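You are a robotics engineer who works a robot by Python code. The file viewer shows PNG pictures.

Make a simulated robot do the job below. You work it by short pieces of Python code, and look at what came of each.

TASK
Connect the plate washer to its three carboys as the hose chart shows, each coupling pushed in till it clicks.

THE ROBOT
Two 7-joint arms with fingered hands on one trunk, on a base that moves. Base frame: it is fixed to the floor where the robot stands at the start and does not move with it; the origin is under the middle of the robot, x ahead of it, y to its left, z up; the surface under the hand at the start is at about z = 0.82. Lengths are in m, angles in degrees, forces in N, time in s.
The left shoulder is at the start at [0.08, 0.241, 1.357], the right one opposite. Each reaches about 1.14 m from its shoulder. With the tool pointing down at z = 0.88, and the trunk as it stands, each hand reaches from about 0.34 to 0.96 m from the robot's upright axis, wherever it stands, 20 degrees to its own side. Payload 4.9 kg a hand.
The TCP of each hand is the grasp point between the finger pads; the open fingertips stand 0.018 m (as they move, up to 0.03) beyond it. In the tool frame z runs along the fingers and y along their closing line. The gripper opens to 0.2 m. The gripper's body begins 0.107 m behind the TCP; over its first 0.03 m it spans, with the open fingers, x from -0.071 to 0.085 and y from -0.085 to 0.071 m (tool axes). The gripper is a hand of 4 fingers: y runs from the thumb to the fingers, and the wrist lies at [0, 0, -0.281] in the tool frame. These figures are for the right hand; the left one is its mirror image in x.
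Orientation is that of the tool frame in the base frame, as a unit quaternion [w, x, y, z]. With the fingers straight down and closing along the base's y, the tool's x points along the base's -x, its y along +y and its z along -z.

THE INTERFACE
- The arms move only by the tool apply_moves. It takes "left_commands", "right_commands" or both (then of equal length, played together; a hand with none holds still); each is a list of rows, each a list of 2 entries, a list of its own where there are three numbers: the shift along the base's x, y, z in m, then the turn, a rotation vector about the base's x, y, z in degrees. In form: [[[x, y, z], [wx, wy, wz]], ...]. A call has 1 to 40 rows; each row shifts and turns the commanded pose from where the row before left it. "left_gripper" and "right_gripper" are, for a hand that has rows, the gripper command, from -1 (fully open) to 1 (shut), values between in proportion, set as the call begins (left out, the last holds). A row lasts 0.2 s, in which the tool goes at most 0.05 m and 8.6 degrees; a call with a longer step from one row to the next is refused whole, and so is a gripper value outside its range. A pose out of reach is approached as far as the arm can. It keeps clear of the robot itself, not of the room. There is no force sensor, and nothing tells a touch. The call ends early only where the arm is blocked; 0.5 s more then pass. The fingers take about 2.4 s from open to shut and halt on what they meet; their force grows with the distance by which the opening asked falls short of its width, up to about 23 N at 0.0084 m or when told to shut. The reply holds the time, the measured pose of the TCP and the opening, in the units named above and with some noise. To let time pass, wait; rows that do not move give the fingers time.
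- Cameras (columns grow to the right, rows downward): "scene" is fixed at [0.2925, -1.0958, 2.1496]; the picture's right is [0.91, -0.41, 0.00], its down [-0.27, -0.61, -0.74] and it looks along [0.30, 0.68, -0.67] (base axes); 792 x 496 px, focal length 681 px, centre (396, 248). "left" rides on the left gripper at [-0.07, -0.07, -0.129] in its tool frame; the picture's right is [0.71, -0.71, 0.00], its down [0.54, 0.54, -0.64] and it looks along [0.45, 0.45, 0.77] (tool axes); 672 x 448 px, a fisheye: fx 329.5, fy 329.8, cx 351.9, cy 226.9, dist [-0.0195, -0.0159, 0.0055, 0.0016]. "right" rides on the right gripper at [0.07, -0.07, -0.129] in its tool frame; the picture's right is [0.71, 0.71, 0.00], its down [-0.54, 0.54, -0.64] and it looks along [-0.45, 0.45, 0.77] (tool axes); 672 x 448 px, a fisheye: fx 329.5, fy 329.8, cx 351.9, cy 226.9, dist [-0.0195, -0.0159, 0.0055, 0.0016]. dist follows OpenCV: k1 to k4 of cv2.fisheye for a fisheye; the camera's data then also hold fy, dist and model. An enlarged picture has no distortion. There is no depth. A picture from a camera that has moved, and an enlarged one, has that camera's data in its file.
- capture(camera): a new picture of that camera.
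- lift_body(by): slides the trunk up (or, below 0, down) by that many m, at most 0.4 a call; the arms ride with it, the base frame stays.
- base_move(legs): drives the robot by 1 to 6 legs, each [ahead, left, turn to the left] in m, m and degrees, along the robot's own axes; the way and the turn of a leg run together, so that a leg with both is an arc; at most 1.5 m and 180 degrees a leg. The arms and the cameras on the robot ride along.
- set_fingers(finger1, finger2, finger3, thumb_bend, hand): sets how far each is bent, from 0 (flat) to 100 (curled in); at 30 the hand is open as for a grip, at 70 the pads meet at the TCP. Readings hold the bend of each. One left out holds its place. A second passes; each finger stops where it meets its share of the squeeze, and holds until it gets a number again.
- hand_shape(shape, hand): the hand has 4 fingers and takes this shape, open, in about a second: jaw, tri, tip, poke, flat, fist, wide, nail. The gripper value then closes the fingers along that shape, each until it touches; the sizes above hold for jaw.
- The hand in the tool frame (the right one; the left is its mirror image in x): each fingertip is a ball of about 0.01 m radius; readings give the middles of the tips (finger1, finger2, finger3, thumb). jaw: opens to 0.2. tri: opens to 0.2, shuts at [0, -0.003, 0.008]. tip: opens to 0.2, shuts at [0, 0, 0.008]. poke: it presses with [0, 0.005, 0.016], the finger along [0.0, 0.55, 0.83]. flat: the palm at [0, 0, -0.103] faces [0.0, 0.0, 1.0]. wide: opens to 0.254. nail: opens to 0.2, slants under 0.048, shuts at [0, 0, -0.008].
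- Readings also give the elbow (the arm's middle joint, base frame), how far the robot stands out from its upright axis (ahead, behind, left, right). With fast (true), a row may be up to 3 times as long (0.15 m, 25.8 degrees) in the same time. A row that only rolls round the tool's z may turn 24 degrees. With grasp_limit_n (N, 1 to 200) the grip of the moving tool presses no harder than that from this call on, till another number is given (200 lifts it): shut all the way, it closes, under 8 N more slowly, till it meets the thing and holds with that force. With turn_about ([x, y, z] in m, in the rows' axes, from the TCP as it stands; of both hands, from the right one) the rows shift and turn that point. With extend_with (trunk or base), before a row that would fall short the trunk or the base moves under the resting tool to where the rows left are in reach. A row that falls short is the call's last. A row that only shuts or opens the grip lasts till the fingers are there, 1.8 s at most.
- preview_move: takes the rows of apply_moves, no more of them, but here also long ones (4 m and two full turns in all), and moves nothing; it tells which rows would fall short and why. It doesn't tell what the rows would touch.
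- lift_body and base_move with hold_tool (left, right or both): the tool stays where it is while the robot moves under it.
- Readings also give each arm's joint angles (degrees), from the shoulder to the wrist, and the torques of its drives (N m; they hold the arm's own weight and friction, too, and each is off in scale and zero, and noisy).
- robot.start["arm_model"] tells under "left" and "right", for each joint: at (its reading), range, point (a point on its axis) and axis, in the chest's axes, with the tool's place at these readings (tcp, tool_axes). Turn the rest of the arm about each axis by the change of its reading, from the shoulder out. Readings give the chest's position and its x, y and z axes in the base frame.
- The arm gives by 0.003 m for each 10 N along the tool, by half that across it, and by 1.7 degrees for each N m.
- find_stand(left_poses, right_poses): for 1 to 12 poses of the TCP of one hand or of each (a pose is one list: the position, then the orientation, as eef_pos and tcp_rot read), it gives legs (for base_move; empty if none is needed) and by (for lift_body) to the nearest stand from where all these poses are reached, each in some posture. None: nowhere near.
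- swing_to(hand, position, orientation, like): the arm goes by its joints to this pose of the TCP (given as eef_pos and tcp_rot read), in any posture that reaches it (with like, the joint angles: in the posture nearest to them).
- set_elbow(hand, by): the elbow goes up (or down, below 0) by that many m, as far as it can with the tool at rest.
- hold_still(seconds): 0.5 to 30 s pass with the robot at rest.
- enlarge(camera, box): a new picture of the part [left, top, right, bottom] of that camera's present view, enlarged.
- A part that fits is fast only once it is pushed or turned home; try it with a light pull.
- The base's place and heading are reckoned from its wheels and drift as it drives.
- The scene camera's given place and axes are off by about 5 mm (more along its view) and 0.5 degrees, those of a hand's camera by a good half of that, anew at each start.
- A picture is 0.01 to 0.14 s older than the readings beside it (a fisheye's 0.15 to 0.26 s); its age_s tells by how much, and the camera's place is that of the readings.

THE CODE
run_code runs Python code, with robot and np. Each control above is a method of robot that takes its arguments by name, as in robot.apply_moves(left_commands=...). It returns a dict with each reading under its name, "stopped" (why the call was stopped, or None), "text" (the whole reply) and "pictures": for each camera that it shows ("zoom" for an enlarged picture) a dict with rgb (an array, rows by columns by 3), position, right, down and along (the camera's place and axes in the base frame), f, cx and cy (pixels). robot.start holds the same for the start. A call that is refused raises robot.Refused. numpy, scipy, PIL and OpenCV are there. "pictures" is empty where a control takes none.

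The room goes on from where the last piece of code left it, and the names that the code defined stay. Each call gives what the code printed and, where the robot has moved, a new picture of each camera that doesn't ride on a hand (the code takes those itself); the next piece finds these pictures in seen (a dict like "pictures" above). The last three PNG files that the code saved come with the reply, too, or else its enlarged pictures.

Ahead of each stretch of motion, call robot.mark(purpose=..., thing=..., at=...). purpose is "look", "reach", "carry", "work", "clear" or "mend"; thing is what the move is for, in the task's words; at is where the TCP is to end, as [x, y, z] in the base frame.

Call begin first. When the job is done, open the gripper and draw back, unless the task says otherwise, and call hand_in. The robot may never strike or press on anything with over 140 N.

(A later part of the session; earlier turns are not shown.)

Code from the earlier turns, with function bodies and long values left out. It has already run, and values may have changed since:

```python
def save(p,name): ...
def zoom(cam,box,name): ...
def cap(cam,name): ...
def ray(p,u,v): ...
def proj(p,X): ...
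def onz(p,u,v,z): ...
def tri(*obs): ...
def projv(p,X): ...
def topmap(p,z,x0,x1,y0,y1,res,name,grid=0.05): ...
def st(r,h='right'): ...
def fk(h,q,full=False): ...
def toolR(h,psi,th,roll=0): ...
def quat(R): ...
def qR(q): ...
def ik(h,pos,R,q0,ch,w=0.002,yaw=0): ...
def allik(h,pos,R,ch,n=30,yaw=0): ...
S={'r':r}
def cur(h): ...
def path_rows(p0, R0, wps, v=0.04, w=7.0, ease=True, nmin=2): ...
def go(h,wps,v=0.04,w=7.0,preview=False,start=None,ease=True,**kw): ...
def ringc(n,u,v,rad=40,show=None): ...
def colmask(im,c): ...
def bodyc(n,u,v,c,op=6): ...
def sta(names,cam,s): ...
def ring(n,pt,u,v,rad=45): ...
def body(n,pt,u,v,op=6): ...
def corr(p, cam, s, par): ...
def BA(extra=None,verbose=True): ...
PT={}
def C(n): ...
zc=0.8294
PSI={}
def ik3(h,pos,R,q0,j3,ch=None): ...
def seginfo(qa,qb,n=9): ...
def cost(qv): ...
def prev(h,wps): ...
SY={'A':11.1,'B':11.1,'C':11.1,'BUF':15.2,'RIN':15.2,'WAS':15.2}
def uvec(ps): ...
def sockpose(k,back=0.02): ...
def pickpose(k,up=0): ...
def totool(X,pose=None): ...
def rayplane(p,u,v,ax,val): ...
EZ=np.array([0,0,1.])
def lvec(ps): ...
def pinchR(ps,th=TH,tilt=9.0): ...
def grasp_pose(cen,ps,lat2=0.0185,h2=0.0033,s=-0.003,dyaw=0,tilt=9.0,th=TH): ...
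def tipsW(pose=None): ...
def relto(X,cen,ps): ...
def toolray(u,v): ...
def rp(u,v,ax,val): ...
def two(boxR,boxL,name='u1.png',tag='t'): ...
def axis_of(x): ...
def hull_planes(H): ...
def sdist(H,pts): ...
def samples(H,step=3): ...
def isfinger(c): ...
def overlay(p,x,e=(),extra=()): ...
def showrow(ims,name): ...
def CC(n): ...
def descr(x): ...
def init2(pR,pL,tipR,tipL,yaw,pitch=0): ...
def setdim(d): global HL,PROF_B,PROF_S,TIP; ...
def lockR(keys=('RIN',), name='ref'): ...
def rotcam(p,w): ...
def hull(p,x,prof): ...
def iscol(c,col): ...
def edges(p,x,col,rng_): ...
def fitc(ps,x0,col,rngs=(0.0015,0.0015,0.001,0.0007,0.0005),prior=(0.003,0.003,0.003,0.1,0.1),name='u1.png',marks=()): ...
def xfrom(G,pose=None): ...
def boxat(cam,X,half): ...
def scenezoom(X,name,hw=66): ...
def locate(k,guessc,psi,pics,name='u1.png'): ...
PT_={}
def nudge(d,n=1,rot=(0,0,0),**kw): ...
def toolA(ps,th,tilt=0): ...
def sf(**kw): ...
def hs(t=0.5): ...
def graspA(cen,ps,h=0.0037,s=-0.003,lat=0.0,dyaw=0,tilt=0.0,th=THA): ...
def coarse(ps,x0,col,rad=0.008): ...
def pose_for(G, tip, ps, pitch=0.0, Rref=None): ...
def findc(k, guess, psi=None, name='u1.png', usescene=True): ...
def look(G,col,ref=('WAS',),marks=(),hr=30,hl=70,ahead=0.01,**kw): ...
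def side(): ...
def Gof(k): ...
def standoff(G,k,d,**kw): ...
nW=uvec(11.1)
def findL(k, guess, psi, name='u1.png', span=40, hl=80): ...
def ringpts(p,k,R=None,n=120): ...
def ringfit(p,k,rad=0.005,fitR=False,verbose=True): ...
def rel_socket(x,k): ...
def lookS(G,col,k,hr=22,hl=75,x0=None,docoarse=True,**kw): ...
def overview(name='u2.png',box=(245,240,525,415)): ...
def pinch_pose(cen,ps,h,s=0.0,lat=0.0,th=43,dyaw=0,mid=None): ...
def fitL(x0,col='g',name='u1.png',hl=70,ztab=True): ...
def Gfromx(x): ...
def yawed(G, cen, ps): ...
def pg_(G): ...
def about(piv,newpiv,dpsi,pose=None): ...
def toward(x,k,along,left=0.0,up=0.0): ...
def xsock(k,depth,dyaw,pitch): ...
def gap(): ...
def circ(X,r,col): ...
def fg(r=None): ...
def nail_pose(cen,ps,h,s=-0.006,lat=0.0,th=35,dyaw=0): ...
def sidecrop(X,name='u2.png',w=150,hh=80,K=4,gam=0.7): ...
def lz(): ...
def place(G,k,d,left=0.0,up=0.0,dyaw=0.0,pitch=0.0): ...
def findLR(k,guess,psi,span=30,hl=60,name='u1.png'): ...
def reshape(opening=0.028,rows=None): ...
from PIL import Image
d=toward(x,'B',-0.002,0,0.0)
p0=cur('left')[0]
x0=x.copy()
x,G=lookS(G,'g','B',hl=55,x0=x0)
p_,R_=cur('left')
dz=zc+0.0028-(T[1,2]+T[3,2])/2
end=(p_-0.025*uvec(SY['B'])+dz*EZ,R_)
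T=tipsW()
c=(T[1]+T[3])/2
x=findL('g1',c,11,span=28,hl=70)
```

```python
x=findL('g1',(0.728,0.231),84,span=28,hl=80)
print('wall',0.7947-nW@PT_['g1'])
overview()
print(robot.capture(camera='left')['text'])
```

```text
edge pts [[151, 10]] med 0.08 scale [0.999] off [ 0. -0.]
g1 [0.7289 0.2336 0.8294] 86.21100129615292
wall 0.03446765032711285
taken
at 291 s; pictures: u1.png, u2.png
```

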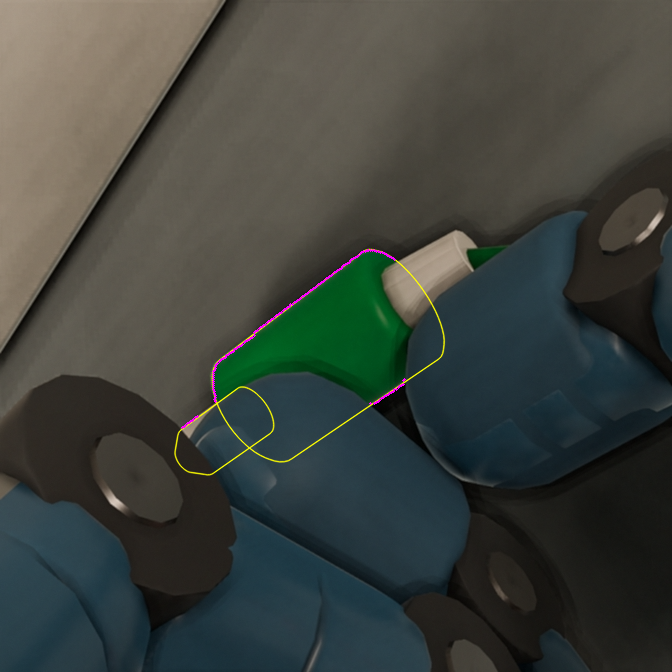

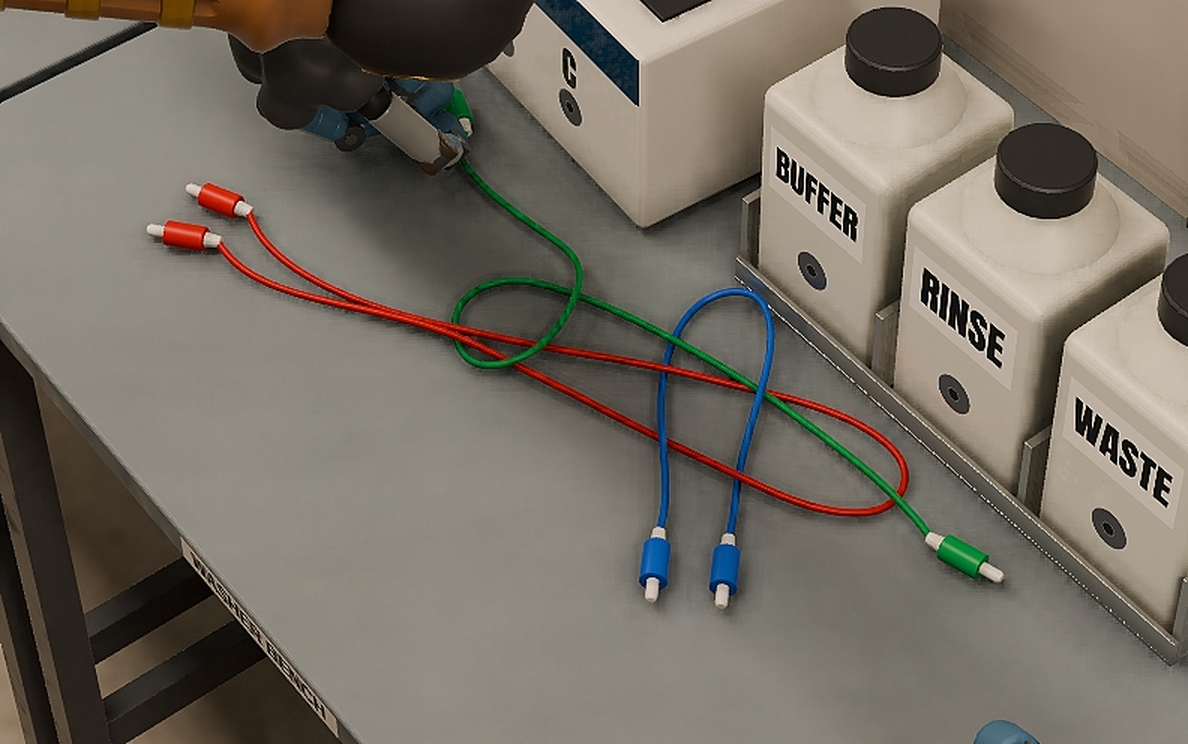

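```python
p_,R_=cur('left'); c=PT_['g1']
Rn=toolR('left',26,35)
up=(np.array([0.685,0.225,0.962]),Rn)
robot.mark(purpose='mend',thing='green hose coupling',at=up[0].tolist())
go('left',[(p_+np.array([-0.008,0,0.025]),R_),up],v=0.04); 
reshape(0.034)
pose=nail_pose(c,PSI['g1'],0.020,s=0.0,lat=0.0,dyaw=26-PSI['g1'])
fg(robot.hold_still(seconds=2.0))
go('left',[(pose[0]+np.array([-0.025,-0.005,0.07]),Rn),pose],v=0.02); fg()
x=findL('g1',c,PSI['g1'],span=16,hl=80)
print(relto(tipsW(),PT_['g1'],PSI['g1']))
sidecrop(c,w=170,hh=130,K=3)
```

```text
293.8 nail open 0.0434 [0.0, 57.0, 0.0, 37.0] [[-145.2, -0.4, -11.6], [0.1, 45.0, 5.3], [144.0, 0.1, -10.6], [0.0, -47.1, 6.6]]
296.2 nail open 0.0338 [0.0, 69.0, 0.0, 58.0] [[-145.3, 0.1, -11.9], [0.1, 26.2, -8.6], [140.0, -0.6, -8.6], [-0.4, -27.2, -7.4]]
298.8 fingers open 0.0482 [51.0, 69.0, 30.0, 56.0] [[-50.0, -0.3, 20.2], [0.1, 26.2, -8.6], [106.9, 0.0, 11.1], [0.1, -25.8, -7.4]]
300.8 fingers open 0.0206 [85.0, 69.0, 64.0, 56.0] [[20.7, 0.2, -18.1], [0.1, 26.2, -8.6], [22.3, 0.5, 10.5], [0.3, -27.7, -7.8]]
303.1 fingers open 0.0349 [94.0, 69.0, 75.0, 56.0] [[24.6, -0.1, -42.0], [-0.1, 26.3, -9.1], [3.5, 0.8, -4.1], [0.3, -27.7, -7.8]]
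edge pts [[93, 22]] med 0.0 scale [1.006] off [-0.  0.]
g1 [0.7335 0.2346 0.8294] 85.82252060735696
[[-21.3  38.9  34.4]
 [ 21.3  18.5  21.5]
 [ -0.8   5.7  15.4]
 [-25.1  -9.1  20.2]]
at 303 s; pictures: scene, u1.png, u2.png
```

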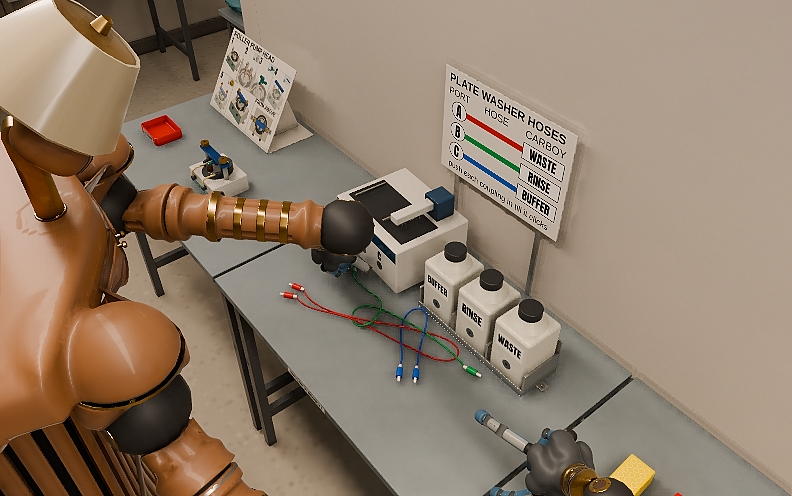

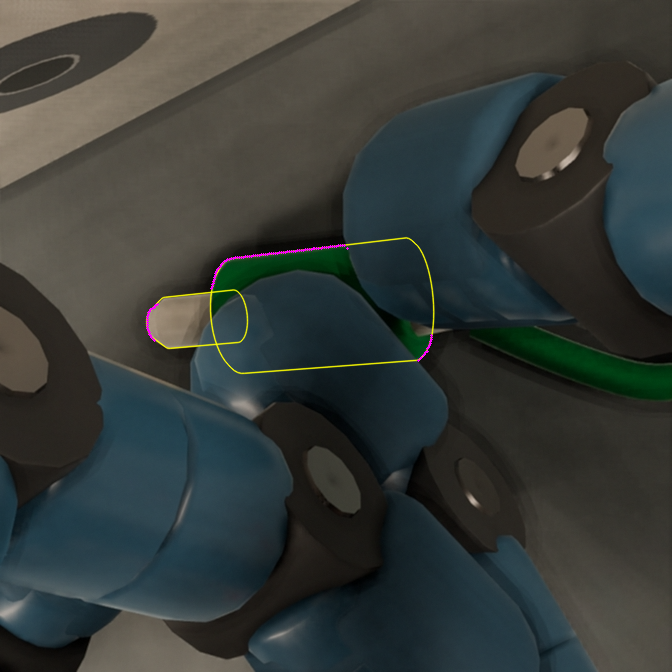

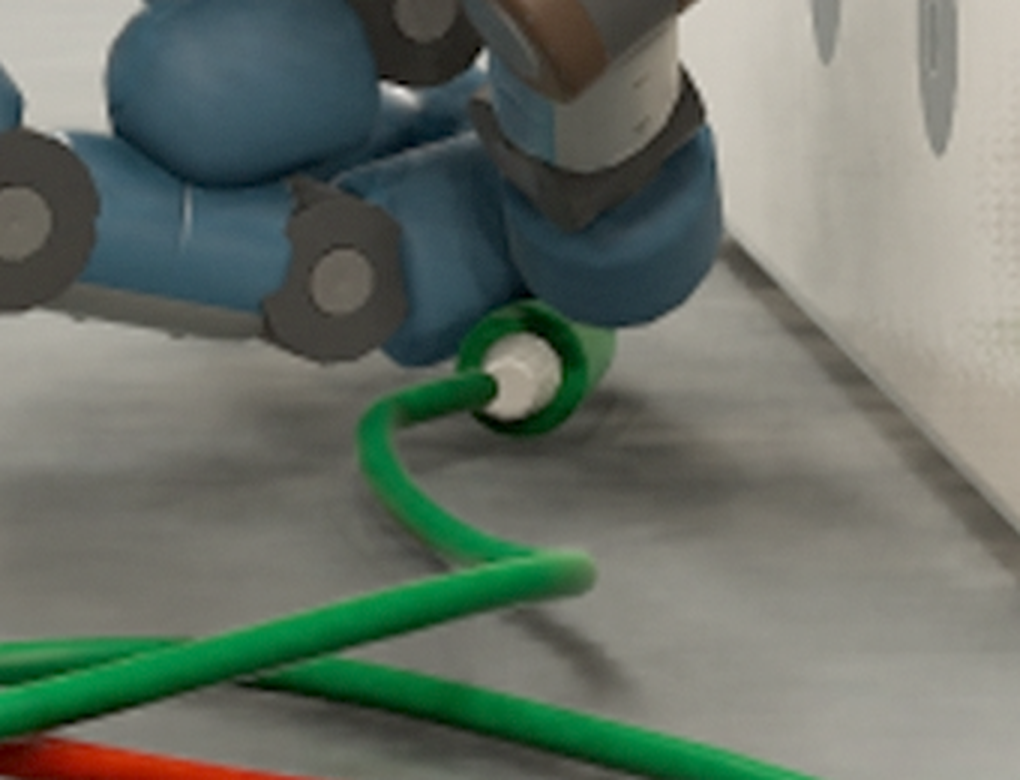

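```python
fg(robot.hold_still(seconds=2.0))
x=findL('g1',PT_['g1'],PSI['g1'],span=16,hl=80)
print(relto(tipsW(),PT_['g1'],PSI['g1']),'wall',0.7947-nW@PT_['g1'])
sidecrop(c,w=170,hh=130,K=3)
```

```text
305.3 fingers open 0.049 [100.0, 69.0, 87.0, 59.0] [[25.2, -0.1, -59.5], [-0.1, 26.3, -9.1], [-17.0, -0.4, -28.0], [0.3, -27.7, -7.8]]
edge pts [[122, 0]] med 0.05 scale [1.01] off [-0.  0.]
g1 [0.7296 0.2337 0.8294] 85.19667134350664
[[-26.7  42.9  48.4]
 [ 21.5  13.9  21.7]
 [  0.1  -2.4  46.8]
 [-24.6 -14.1  20.2]] wall 0.033734494990940056
at 305 s; pictures: scene, u1.png, u2.png
```

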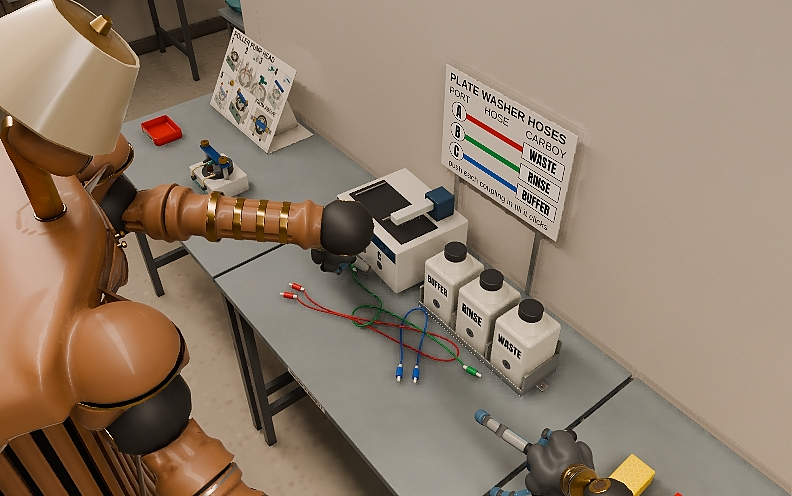

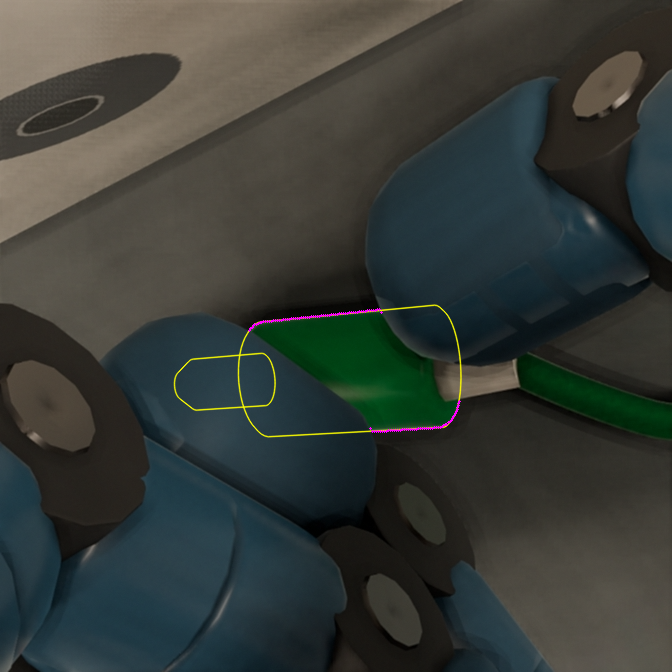

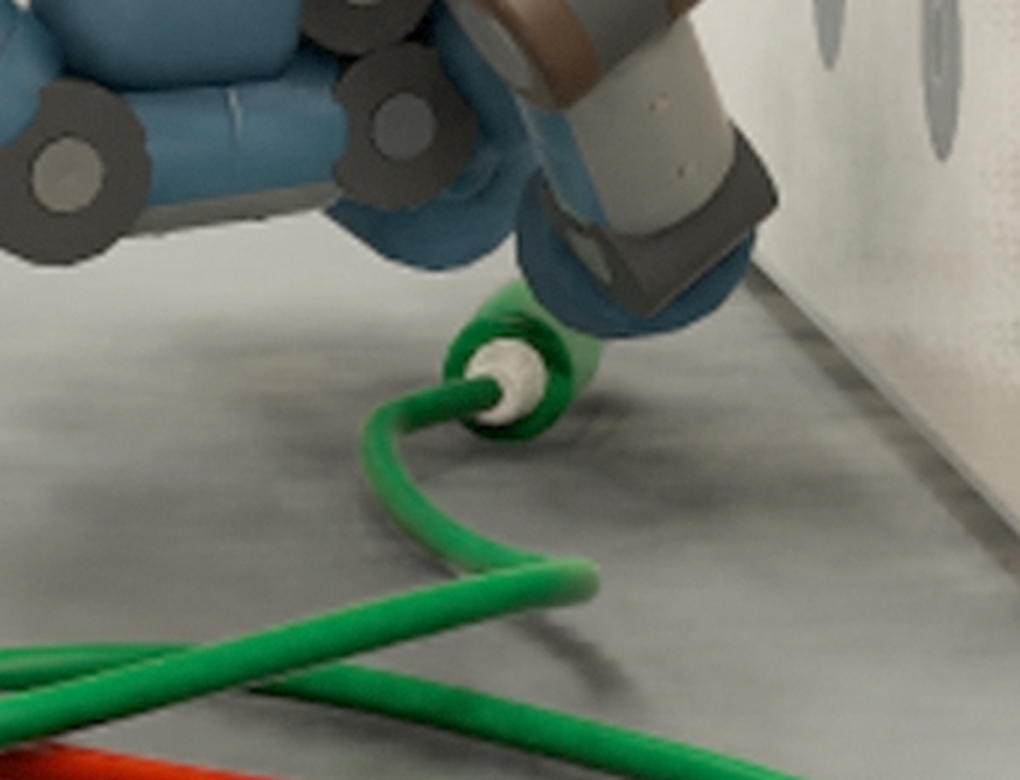

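```python
c=PT_['g1']
w0=nail_pose(c,85,0.0052,s=0.0,lat=0.0,dyaw=26-85)
w1=nail_pose(c+np.array([-0.042,0.003,0]),95,0.0052,s=0.0,dyaw=44-95)
w2=nail_pose(np.array([0.630,0.247,zc]),105,0.0052,s=0.0,dyaw=84-105)
robot.mark(purpose='mend',thing='green hose coupling',at=w2[0].tolist())
go('left',[w0],v=0.01); fg()
go('left',[w1,w2],v=0.016,w=6); fg()
T=tipsW(); cc=(T[1]+T[3])/2
x=findL('g1',cc+np.array([0.007,0,0]),102,span=28,hl=80)
print(relto(tipsW(),PT_['g1'],PSI['g1']),'wall',0.7947-nW@PT_['g1'])
sidecrop(cc,w=170,hh=100,K=3)
```

```text
306.4 fingers open 0.0496 [100.0, 69.0, 88.0, 60.0] [[25.2, -0.1, -59.5], [-0.1, 26.3, -9.1], [-16.8, 0.2, -28.8], [0.3, -27.7, -7.8]]
309.1 fingers open 0.0494 [100.0, 69.0, 88.0, 59.0] [[25.2, -0.1, -59.5], [-0.1, 26.3, -9.1], [-16.8, 0.2, -28.8], [0.3, -27.7, -7.8]]
edge pts [[215, 64]] med 0.03 scale [0.99] off [ 0. -0.]
g1 [0.6375 0.2569 0.8294] 107.20414836303152
[[-52.9  30.6  33.5]
 [  3.3  35.2   6.9]
 [ -5.   10.2  32.5]
 [-17.8 -14.6   5.4]] wall 0.11968893744726727
at 309 s; pictures: scene, u1.png, u2.png
```

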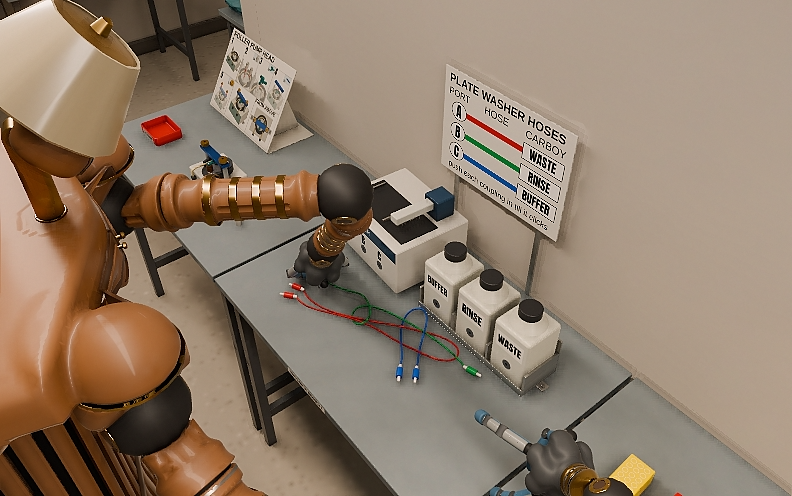

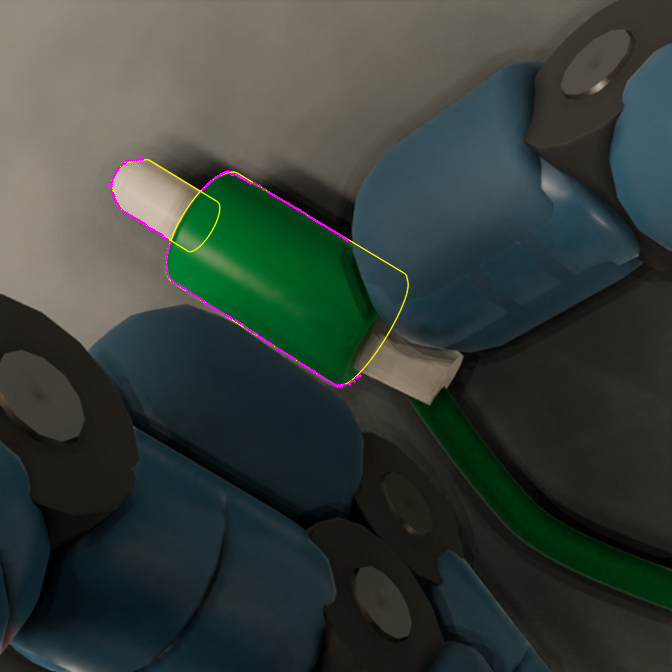

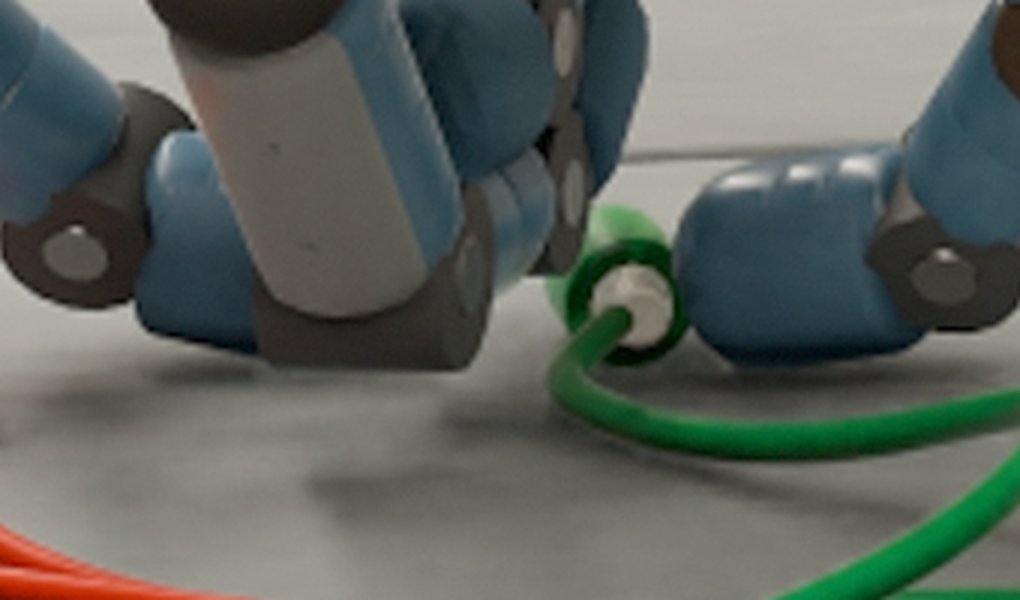

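```python
c=PT_['g1']-0.003*uvec(107)-0.003*lvec(107)
pose=nail_pose(c,113,0.0036,s=-0.007,lat=0.003,dyaw=0)
robot.mark(purpose='reach',thing='green hose coupling',at=pose[0].tolist())
go('left',[pose],v=0.02,w=6); fg()
x=findL('g1',c,112,span=16,hl=70)
print(relto(tipsW(),PT_['g1'],PSI['g1']),'wall',0.7947-nW@PT_['g1'])
sidecrop(c)
```

```text
311.0 fingers open 0.0496 [100.0, 69.0, 88.0, 59.0] [[25.2, -0.1, -59.5], [-0.1, 26.3, -9.1], [-16.8, 0.2, -28.8], [0.3, -27.7, -7.8]]
edge pts [[168, 84]] med 0.03 scale [1.] off [-0. -0.]
g1 [0.6495 0.25   0.8294] 112.64469492767012
[[-50.7   8.3  32.1]
 [ -1.2  35.    5.4]
 [  1.3   9.   31.2]
 [ -0.4 -19.    4.3]] wall 0.1091820202324203
at 311 s; pictures: scene, u1.png, u2.png
```

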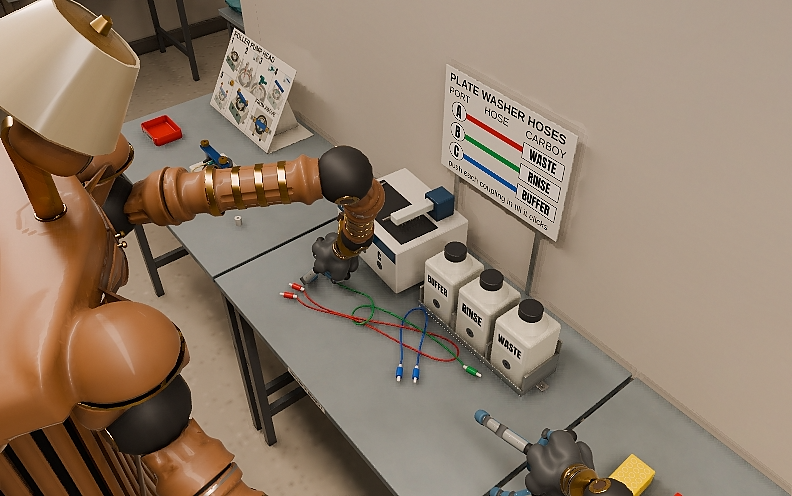

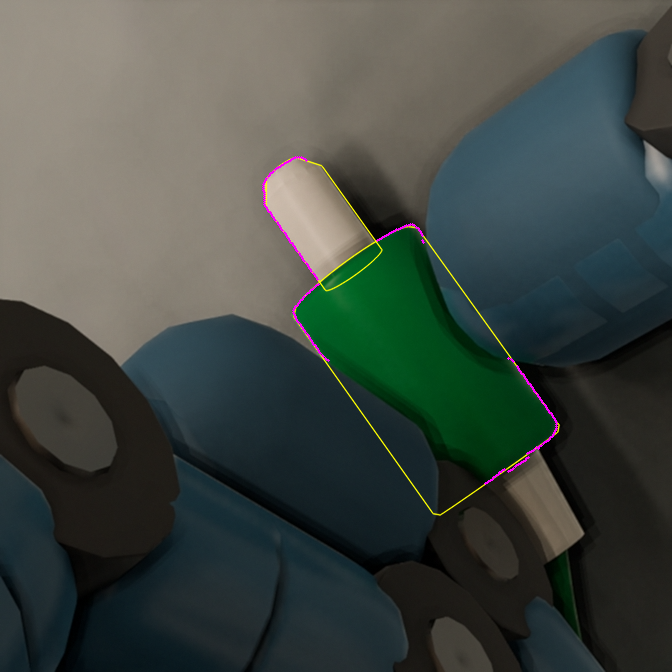

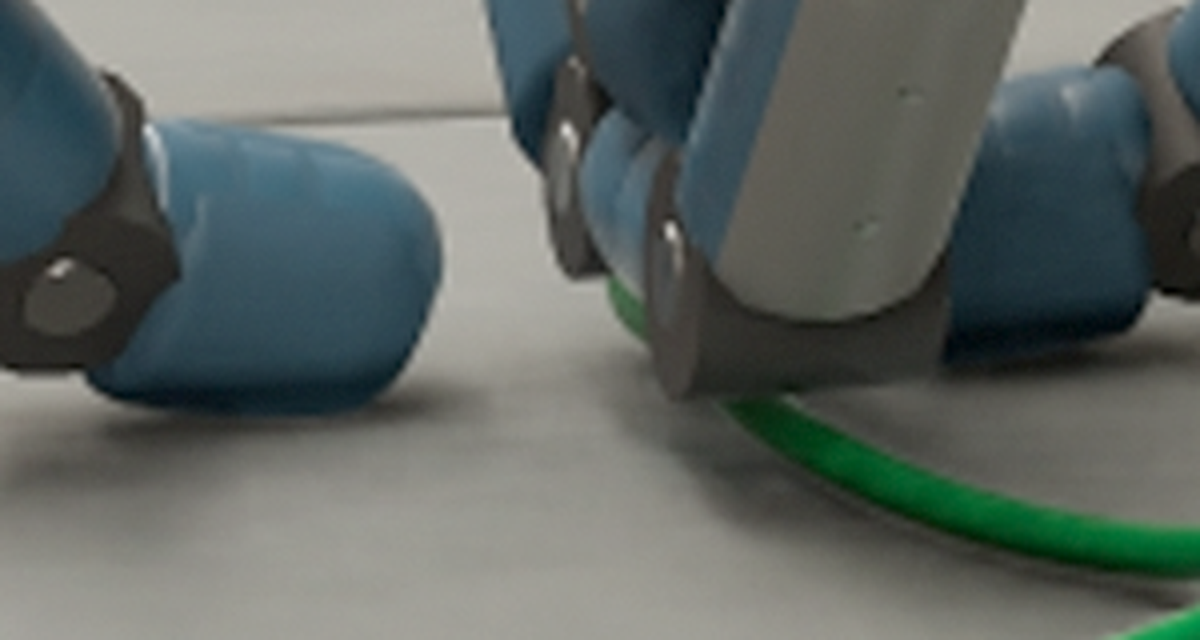

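```python
fg(nudge(-0.006*uvec(113)-0.002*lvec(113)-0.0017*EZ,2,grasp_limit_n=10))
x=findL('g1',PT_['g1'],PSI['g1'],span=12,hl=70)
rl=relto(tipsW(),PT_['g1'],PSI['g1']); print(rl)
s_=(rl[1,0]+rl[3,0])/2
if -9.5<s_<-4:
    fg(robot.set_fingers(finger2=90,thumb_bend=90,hand='left'))
    for i in range(3):
        fg(robot.hold_still(seconds=0.7)); T=np.array(S['r']['left_fingertips']); g_=np.linalg.norm(T[1]-T[3])
        if g_<0.0305: break
    x=findL('g1',PT_['g1'],PSI['g1'],span=12,hl=70)
    print(relto(tipsW(),PT_['g1'],PSI['g1']))
sidecrop(PT_['g1'])
```

```text
312.1 fingers open 0.0497 [100.0, 69.0, 87.0, 59.0] [[25.2, -0.1, -59.5], [-0.1, 26.3, -9.1], [-16.6, -0.5, -27.7], [0.3, -27.7, -7.8]]
edge pts [[165, 84]] med 0.04 scale [1.015] off [-0.1 -0. ]
g1 [0.653  0.247  0.8294] 112.11358665040724
[[-51.8   8.2  29.5]
 [ -2.5  35.4   2.8]
 [  0.7   8.7  27.6]
 [ -1.2 -18.6   1.7]]
at 312 s; pictures: scene, u1.png, u2.png
```

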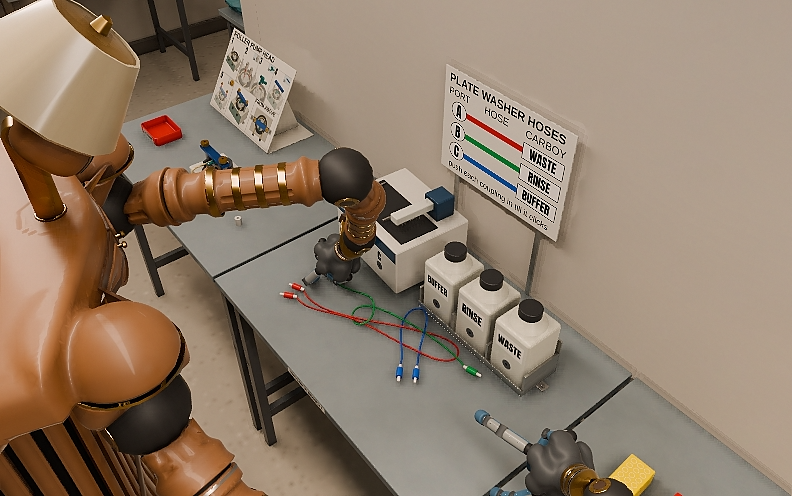

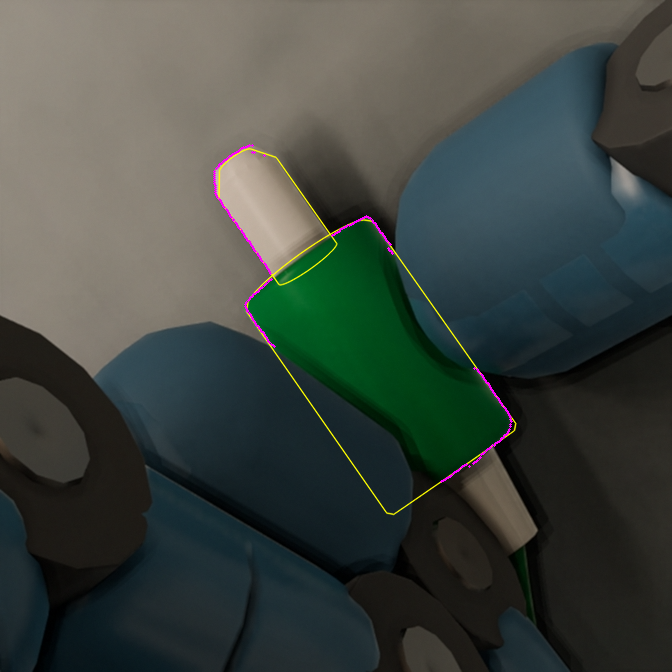

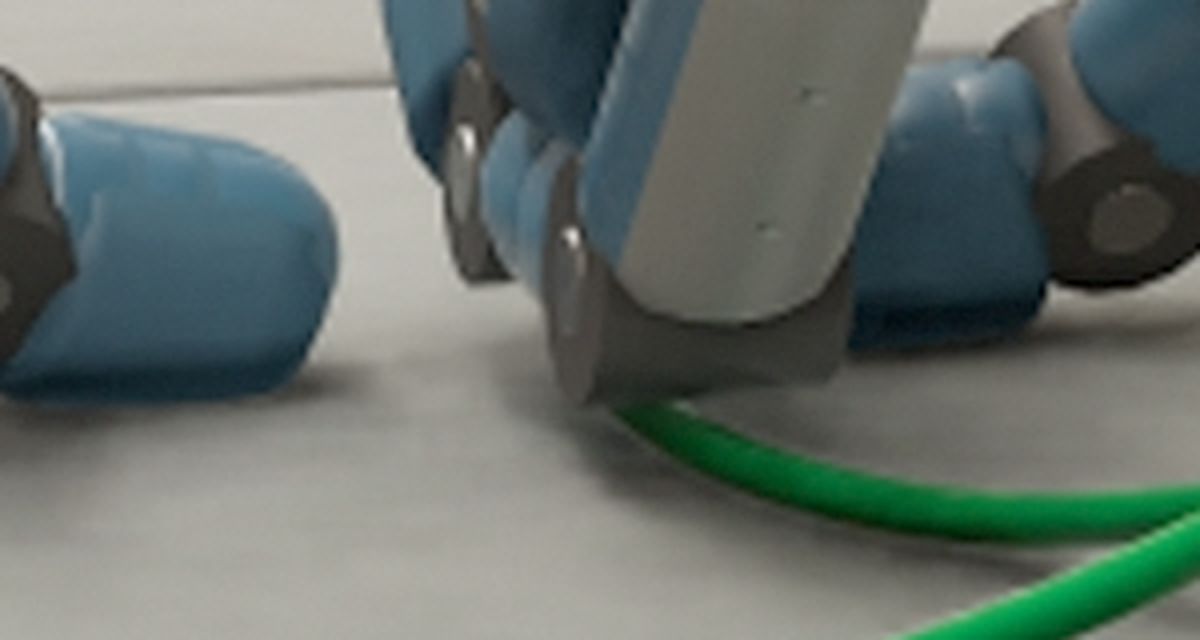

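```python
u=uvec(112); l=lvec(112)
rows=[[ (0.0045*EZ).tolist(),[0,0,0]],[(0.001*EZ-0.001*u).tolist(),[0,0,0]],[(-0.004*u).tolist(),[0,0,0]],[(-0.001*u-0.001*EZ).tolist(),[0,0,0]],[(-0.003*EZ).tolist(),[0,0,0]],[(-0.0015*EZ).tolist(),[0,0,0]]]
fg(robot.apply_moves(left_commands=rows))
x=findL('g1',PT_['g1'],PSI['g1'],span=12,hl=70)
rl=relto(tipsW(),PT_['g1'],PSI['g1']); print(rl)
s_=(rl[1,0]+rl[3,0])/2
if -9.5<s_<-4.5:
    fg(robot.set_fingers(finger2=90,thumb_bend=90,hand='left'))
    for i in range(3):
        fg(robot.hold_still(seconds=0.7)); T=np.array(S['r']['left_fingertips']); g_=np.linalg.norm(T[1]-T[3])
        if g_<0.0305: break
    x=findL('g1',PT_['g1'],PSI['g1'],span=12,hl=70)
    print(relto(tipsW(),PT_['g1'],PSI['g1']))
sidecrop(PT_['g1'])
```

```text
313.9 fingers open 0.0497 [100.0, 69.0, 87.0, 60.0] [[25.2, -0.1, -59.5], [-0.1, 26.3, -9.1], [-16.6, -0.5, -27.7], [0.3, -27.7, -7.8]]
edge pts [[189, 80]] med 0.03 scale [1.013] off [-0.1 -0. ]
g1 [0.6538 0.2446 0.8294] 107.82957704169102
[[-55.6   3.7  30.8]
 [ -8.6  34.6   4. ]
 [ -3.3   8.2  28.8]
 [ -3.2 -19.2   2.9]]
315.2 fingers open 0.0477 [100.0, 72.0, 87.0, 63.0] [[25.2, -0.1, -59.5], [-0.5, 17.1, -7.4], [-16.6, -0.5, -27.7], [0.4, -16.3, -6.0]]
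316.0 fingers open 0.0484 [100.0, 73.0, 87.0, 64.0] [[25.2, -0.1, -59.5], [0.0, 13.9, -7.1], [-16.6, -0.5, -27.7], [0.4, -18.1, -5.5]]
316.7 fingers open 0.0482 [100.0, 73.0, 87.0, 63.0] [[25.2, -0.1, -59.5], [0.0, 13.9, -7.1], [-16.6, -0.5, -27.7], [-0.3, -17.9, -6.3]]
317.4 fingers open 0.0479 [100.0, 73.0, 87.0, 63.0] [[25.2, -0.1, -59.5], [0.0, 13.9, -7.1], [-16.6, -0.5, -27.7], [-0.3, -17.9, -6.3]]
edge pts [[91, 79]] med 0.03 scale [0.997] off [ 0. -0.]
g1 [0.6464 0.2417 0.8294] 120.10518261039871
[[-55.9   7.2  30.5]
 [ -3.8  14.8   2. ]
 [ -3.8   0.4  28.5]
 [ -7.  -16.9   1.7]]
at 317 s; pictures: scene, u1.png, u2.png
```

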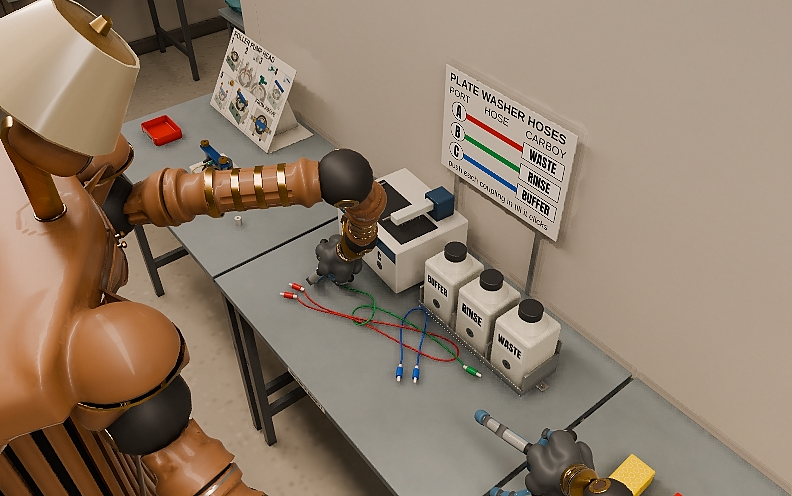

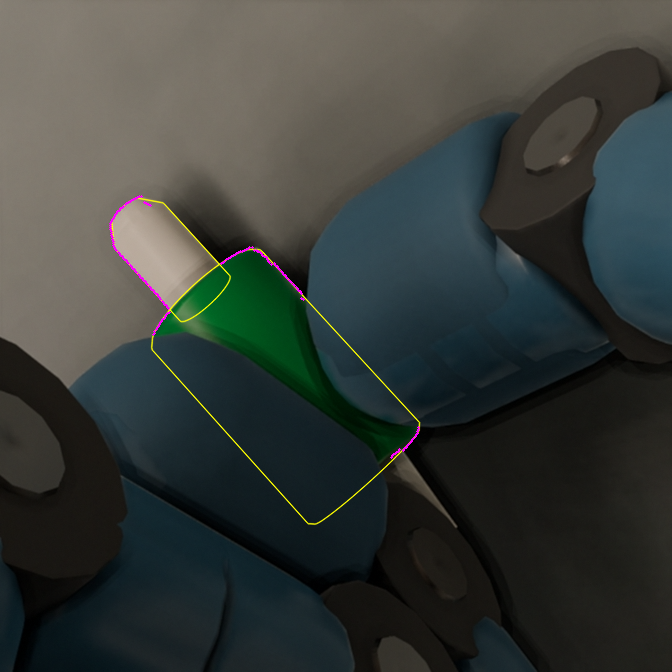

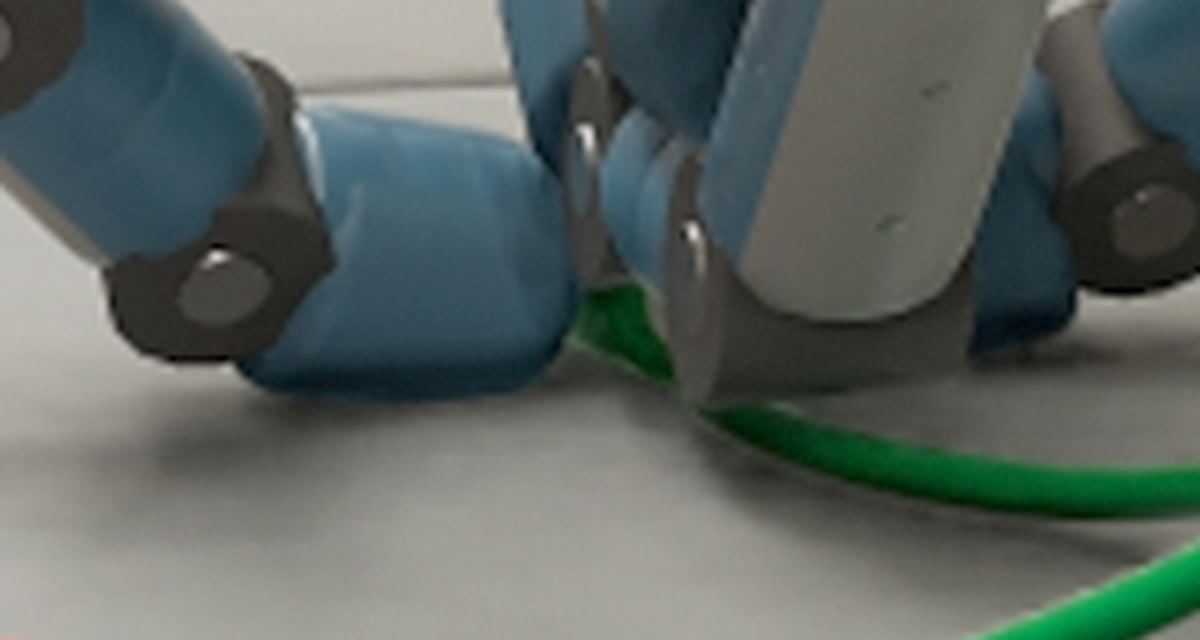

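```python
def ngap():
    T=np.array(S['r']['left_fingertips']); return round(float(np.linalg.norm(T[1]-T[3])*1000),1)
G=Gfromx(np.r_[PT_['g1'],np.radians(PSI['g1']),0]); pg_(G)
p_,R_=cur('left'); c=PT_['g1']
end=yawed(G,PT['B']-(0.010+TIP)*uvec(SY['B'])-0.001*EZ,SY['B'])
w0=(p_+0.016*EZ,R_); w1=yawed(G,c+np.array([0.003,-0.003,0.040]),84); w2=yawed(G,(0.690,0.226,0.8765),34)
robot.mark(purpose='carry',thing='green hose coupling to port B',at=end[0].tolist())
fg(nudge(0.016*EZ,2)); print('gap',ngap())
if ngap()>29:
    go('left',[w1,w2,end],v=0.03,w=7.5,grasp_limit_n=8); fg(); print('gap',ngap())
    x,G=lookS(G,'g','B',hl=55); pg_(G)
    print(relto(tipsW(),x[:3],np.degrees(x[3])))
```

```text
G centre [-3.4 -0.3 -2.2] axis [-0.813  0.122  0.57 ]
318.3 fingers open 0.0491 [100.0, 74.0, 87.0, 64.0] [[25.2, -0.1, -59.5], [-0.1, 12.1, -8.1], [-16.6, -0.5, -27.7], [-0.1, -16.8, -3.9]]
gap 29.2
322.2 fingers open 0.0492 [100.0, 74.0, 87.0, 64.0] [[25.2, -0.1, -59.5], [-0.1, 12.1, -8.1], [-16.6, -0.5, -27.7], [-0.1, -16.8, -3.9]]
gap 29.2
ring B shift mm [-1.4 -1.7] scale% 2.7 score 0.88
ring B shift mm [-4.5 -0.7] scale% 5.1 score 0.7
coarse shift [-5.8 10.9 -6.5] [0.0011, 0.0011]
edge pts [[0, 0], [0, 0]] med nan scale [1. 1.] off [0. 0. 0. 0.]
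centre [0.7224 0.2381 0.8694] yaw 11.2 pitch -0.1 | tool: centre [ 4.4 11.   0.2] axis [-0.813  0.122  0.57 ]
tips [[-52.2, -4.5, 37.1], [-0.1, -11.3, 35.0]] t 322.2
TIP vs B along -14.4 left 11.3 up -7.0 | dyaw 0.1 pitch -0.1
G centre [ 4.4 11.   0.2] axis [-0.813  0.122  0.57 ]
[[-52.2  -4.5  37.1]
 [ -0.9   1.3   9.4]
 [ -0.1 -11.3  35. ]
 [ -2.1 -27.7   6.2]]
at 322 s; pictures: scene, u1.png
```

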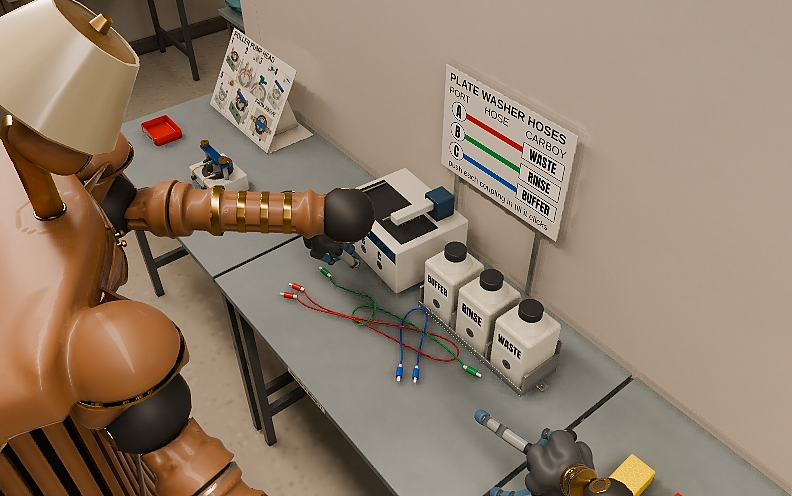

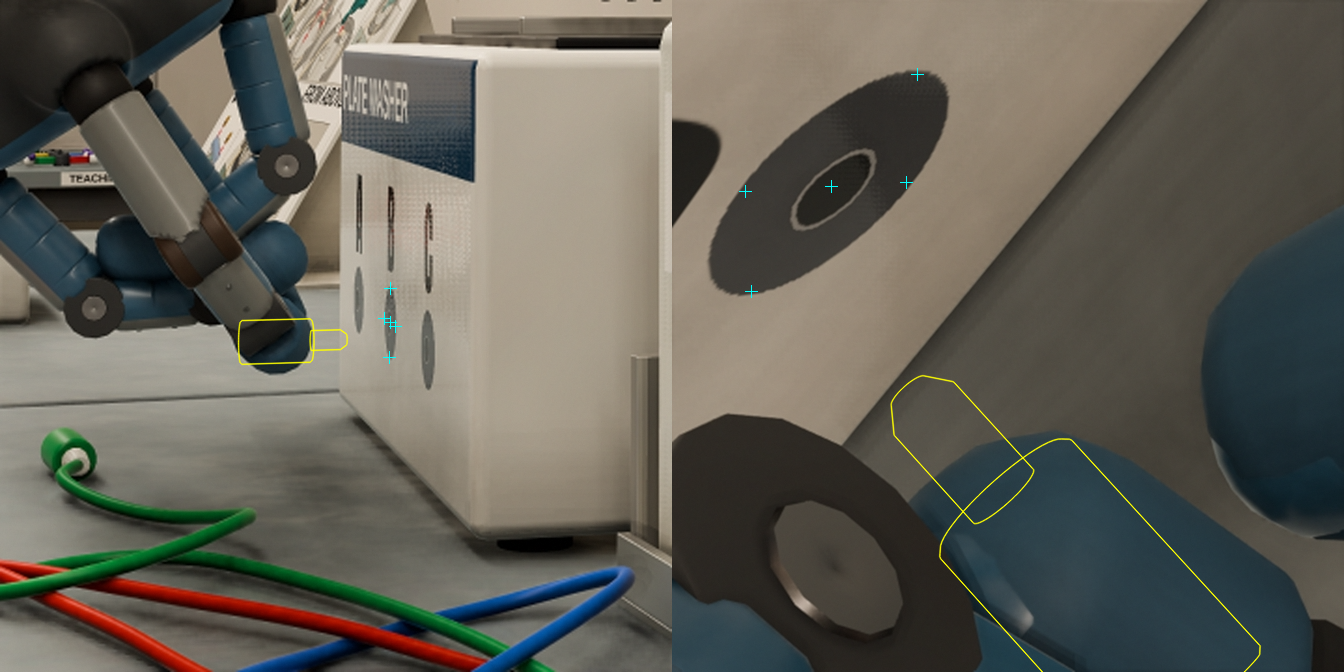

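```python
T=tipsW(); cc=(T[1]+T[3])/2
p=robot.enlarge(camera='left',box=boxat('left',cc-0.008*uvec(5)+0.006*EZ,85))['pictures']['zoom']
Image.fromarray(np.clip(255*(p['rgb']/255.)**0.6,0,255).astype(np.uint8)).resize((1008,1008),Image.LANCZOS).save('u1.png')
sidecrop(cc+0.02*EZ-0.02*uvec(5),w=170,hh=130,K=3,gam=0.6)
print(S['r']['left_joint torques'])
```

```text
[-1.38, 29.61, -11.2, 1.72, 1.48, -0.91, -0.75]
at 322 s; pictures: u1.png, u2.png
```

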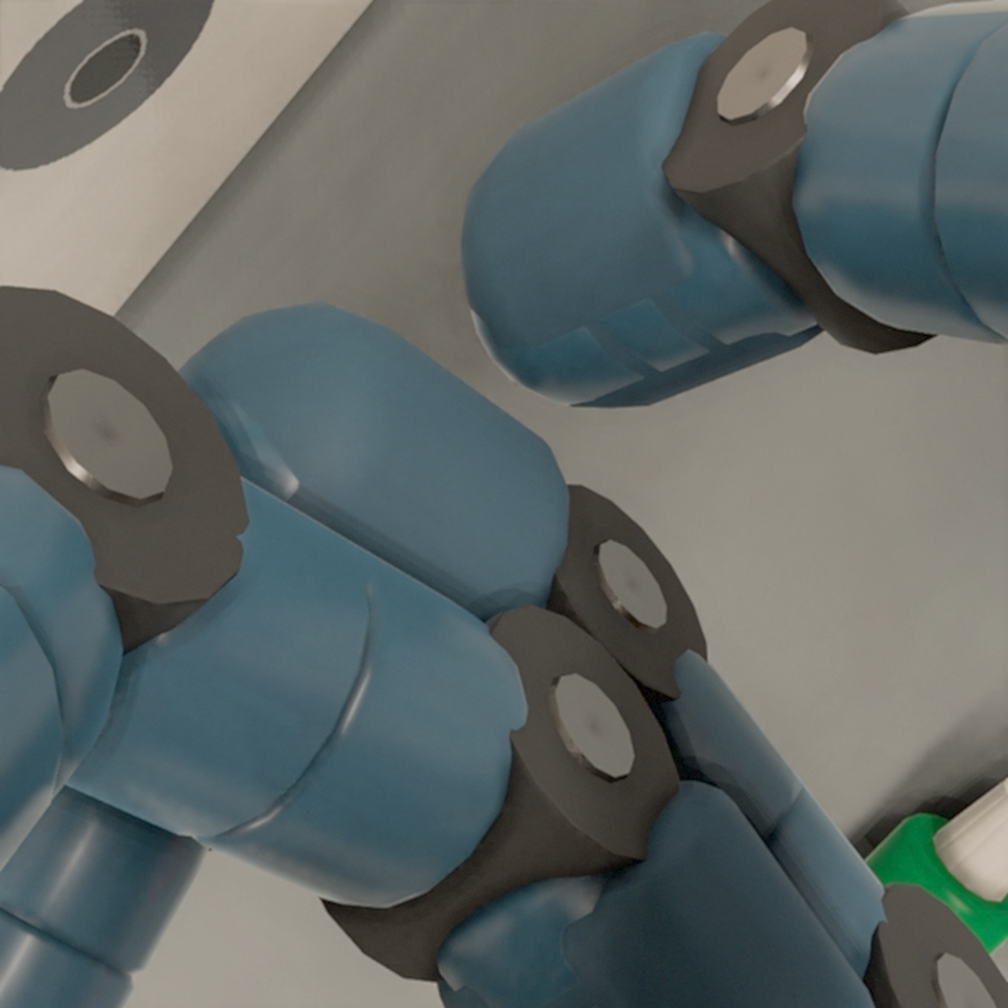

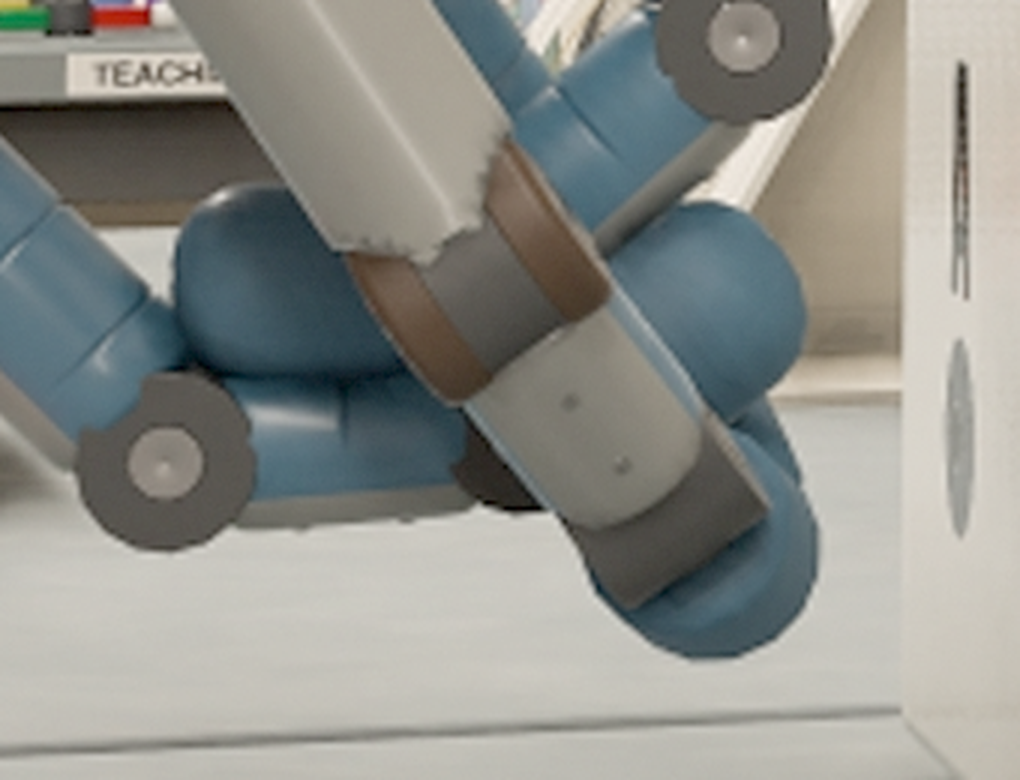

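View R9a.png

```text
The path R9a.png is not an absolute path, it should start with `/`. Maybe you meant /R9a.png?
```

```python
import os
print(os.getcwd())
ims=[Image.open(n).convert('RGB') for n in ('L8.png','L10.png','R8a.png','R9a.png')]
print([i.size for i in ims])
W=Image.new('RGB',(1344,448+672))
W.paste(ims[0].resize((672,448)),(0,0)); W.paste(ims[1].resize((672,448)),(672,0)); W.paste(ims[2].resize((672,672)),(0,448)); W.paste(ims[3].resize((672,672)),(672,448)); W.save('u1.png')
Image.open('u4.png').save('u2.png'); Image.open('u0.png').save('u3.png')
```

```text
/workdir/runs/start0
[(672, 448), (672, 448), (672, 672), (672, 672)]
at 322 s; pictures: u1.png, u2.png, u3.png
```

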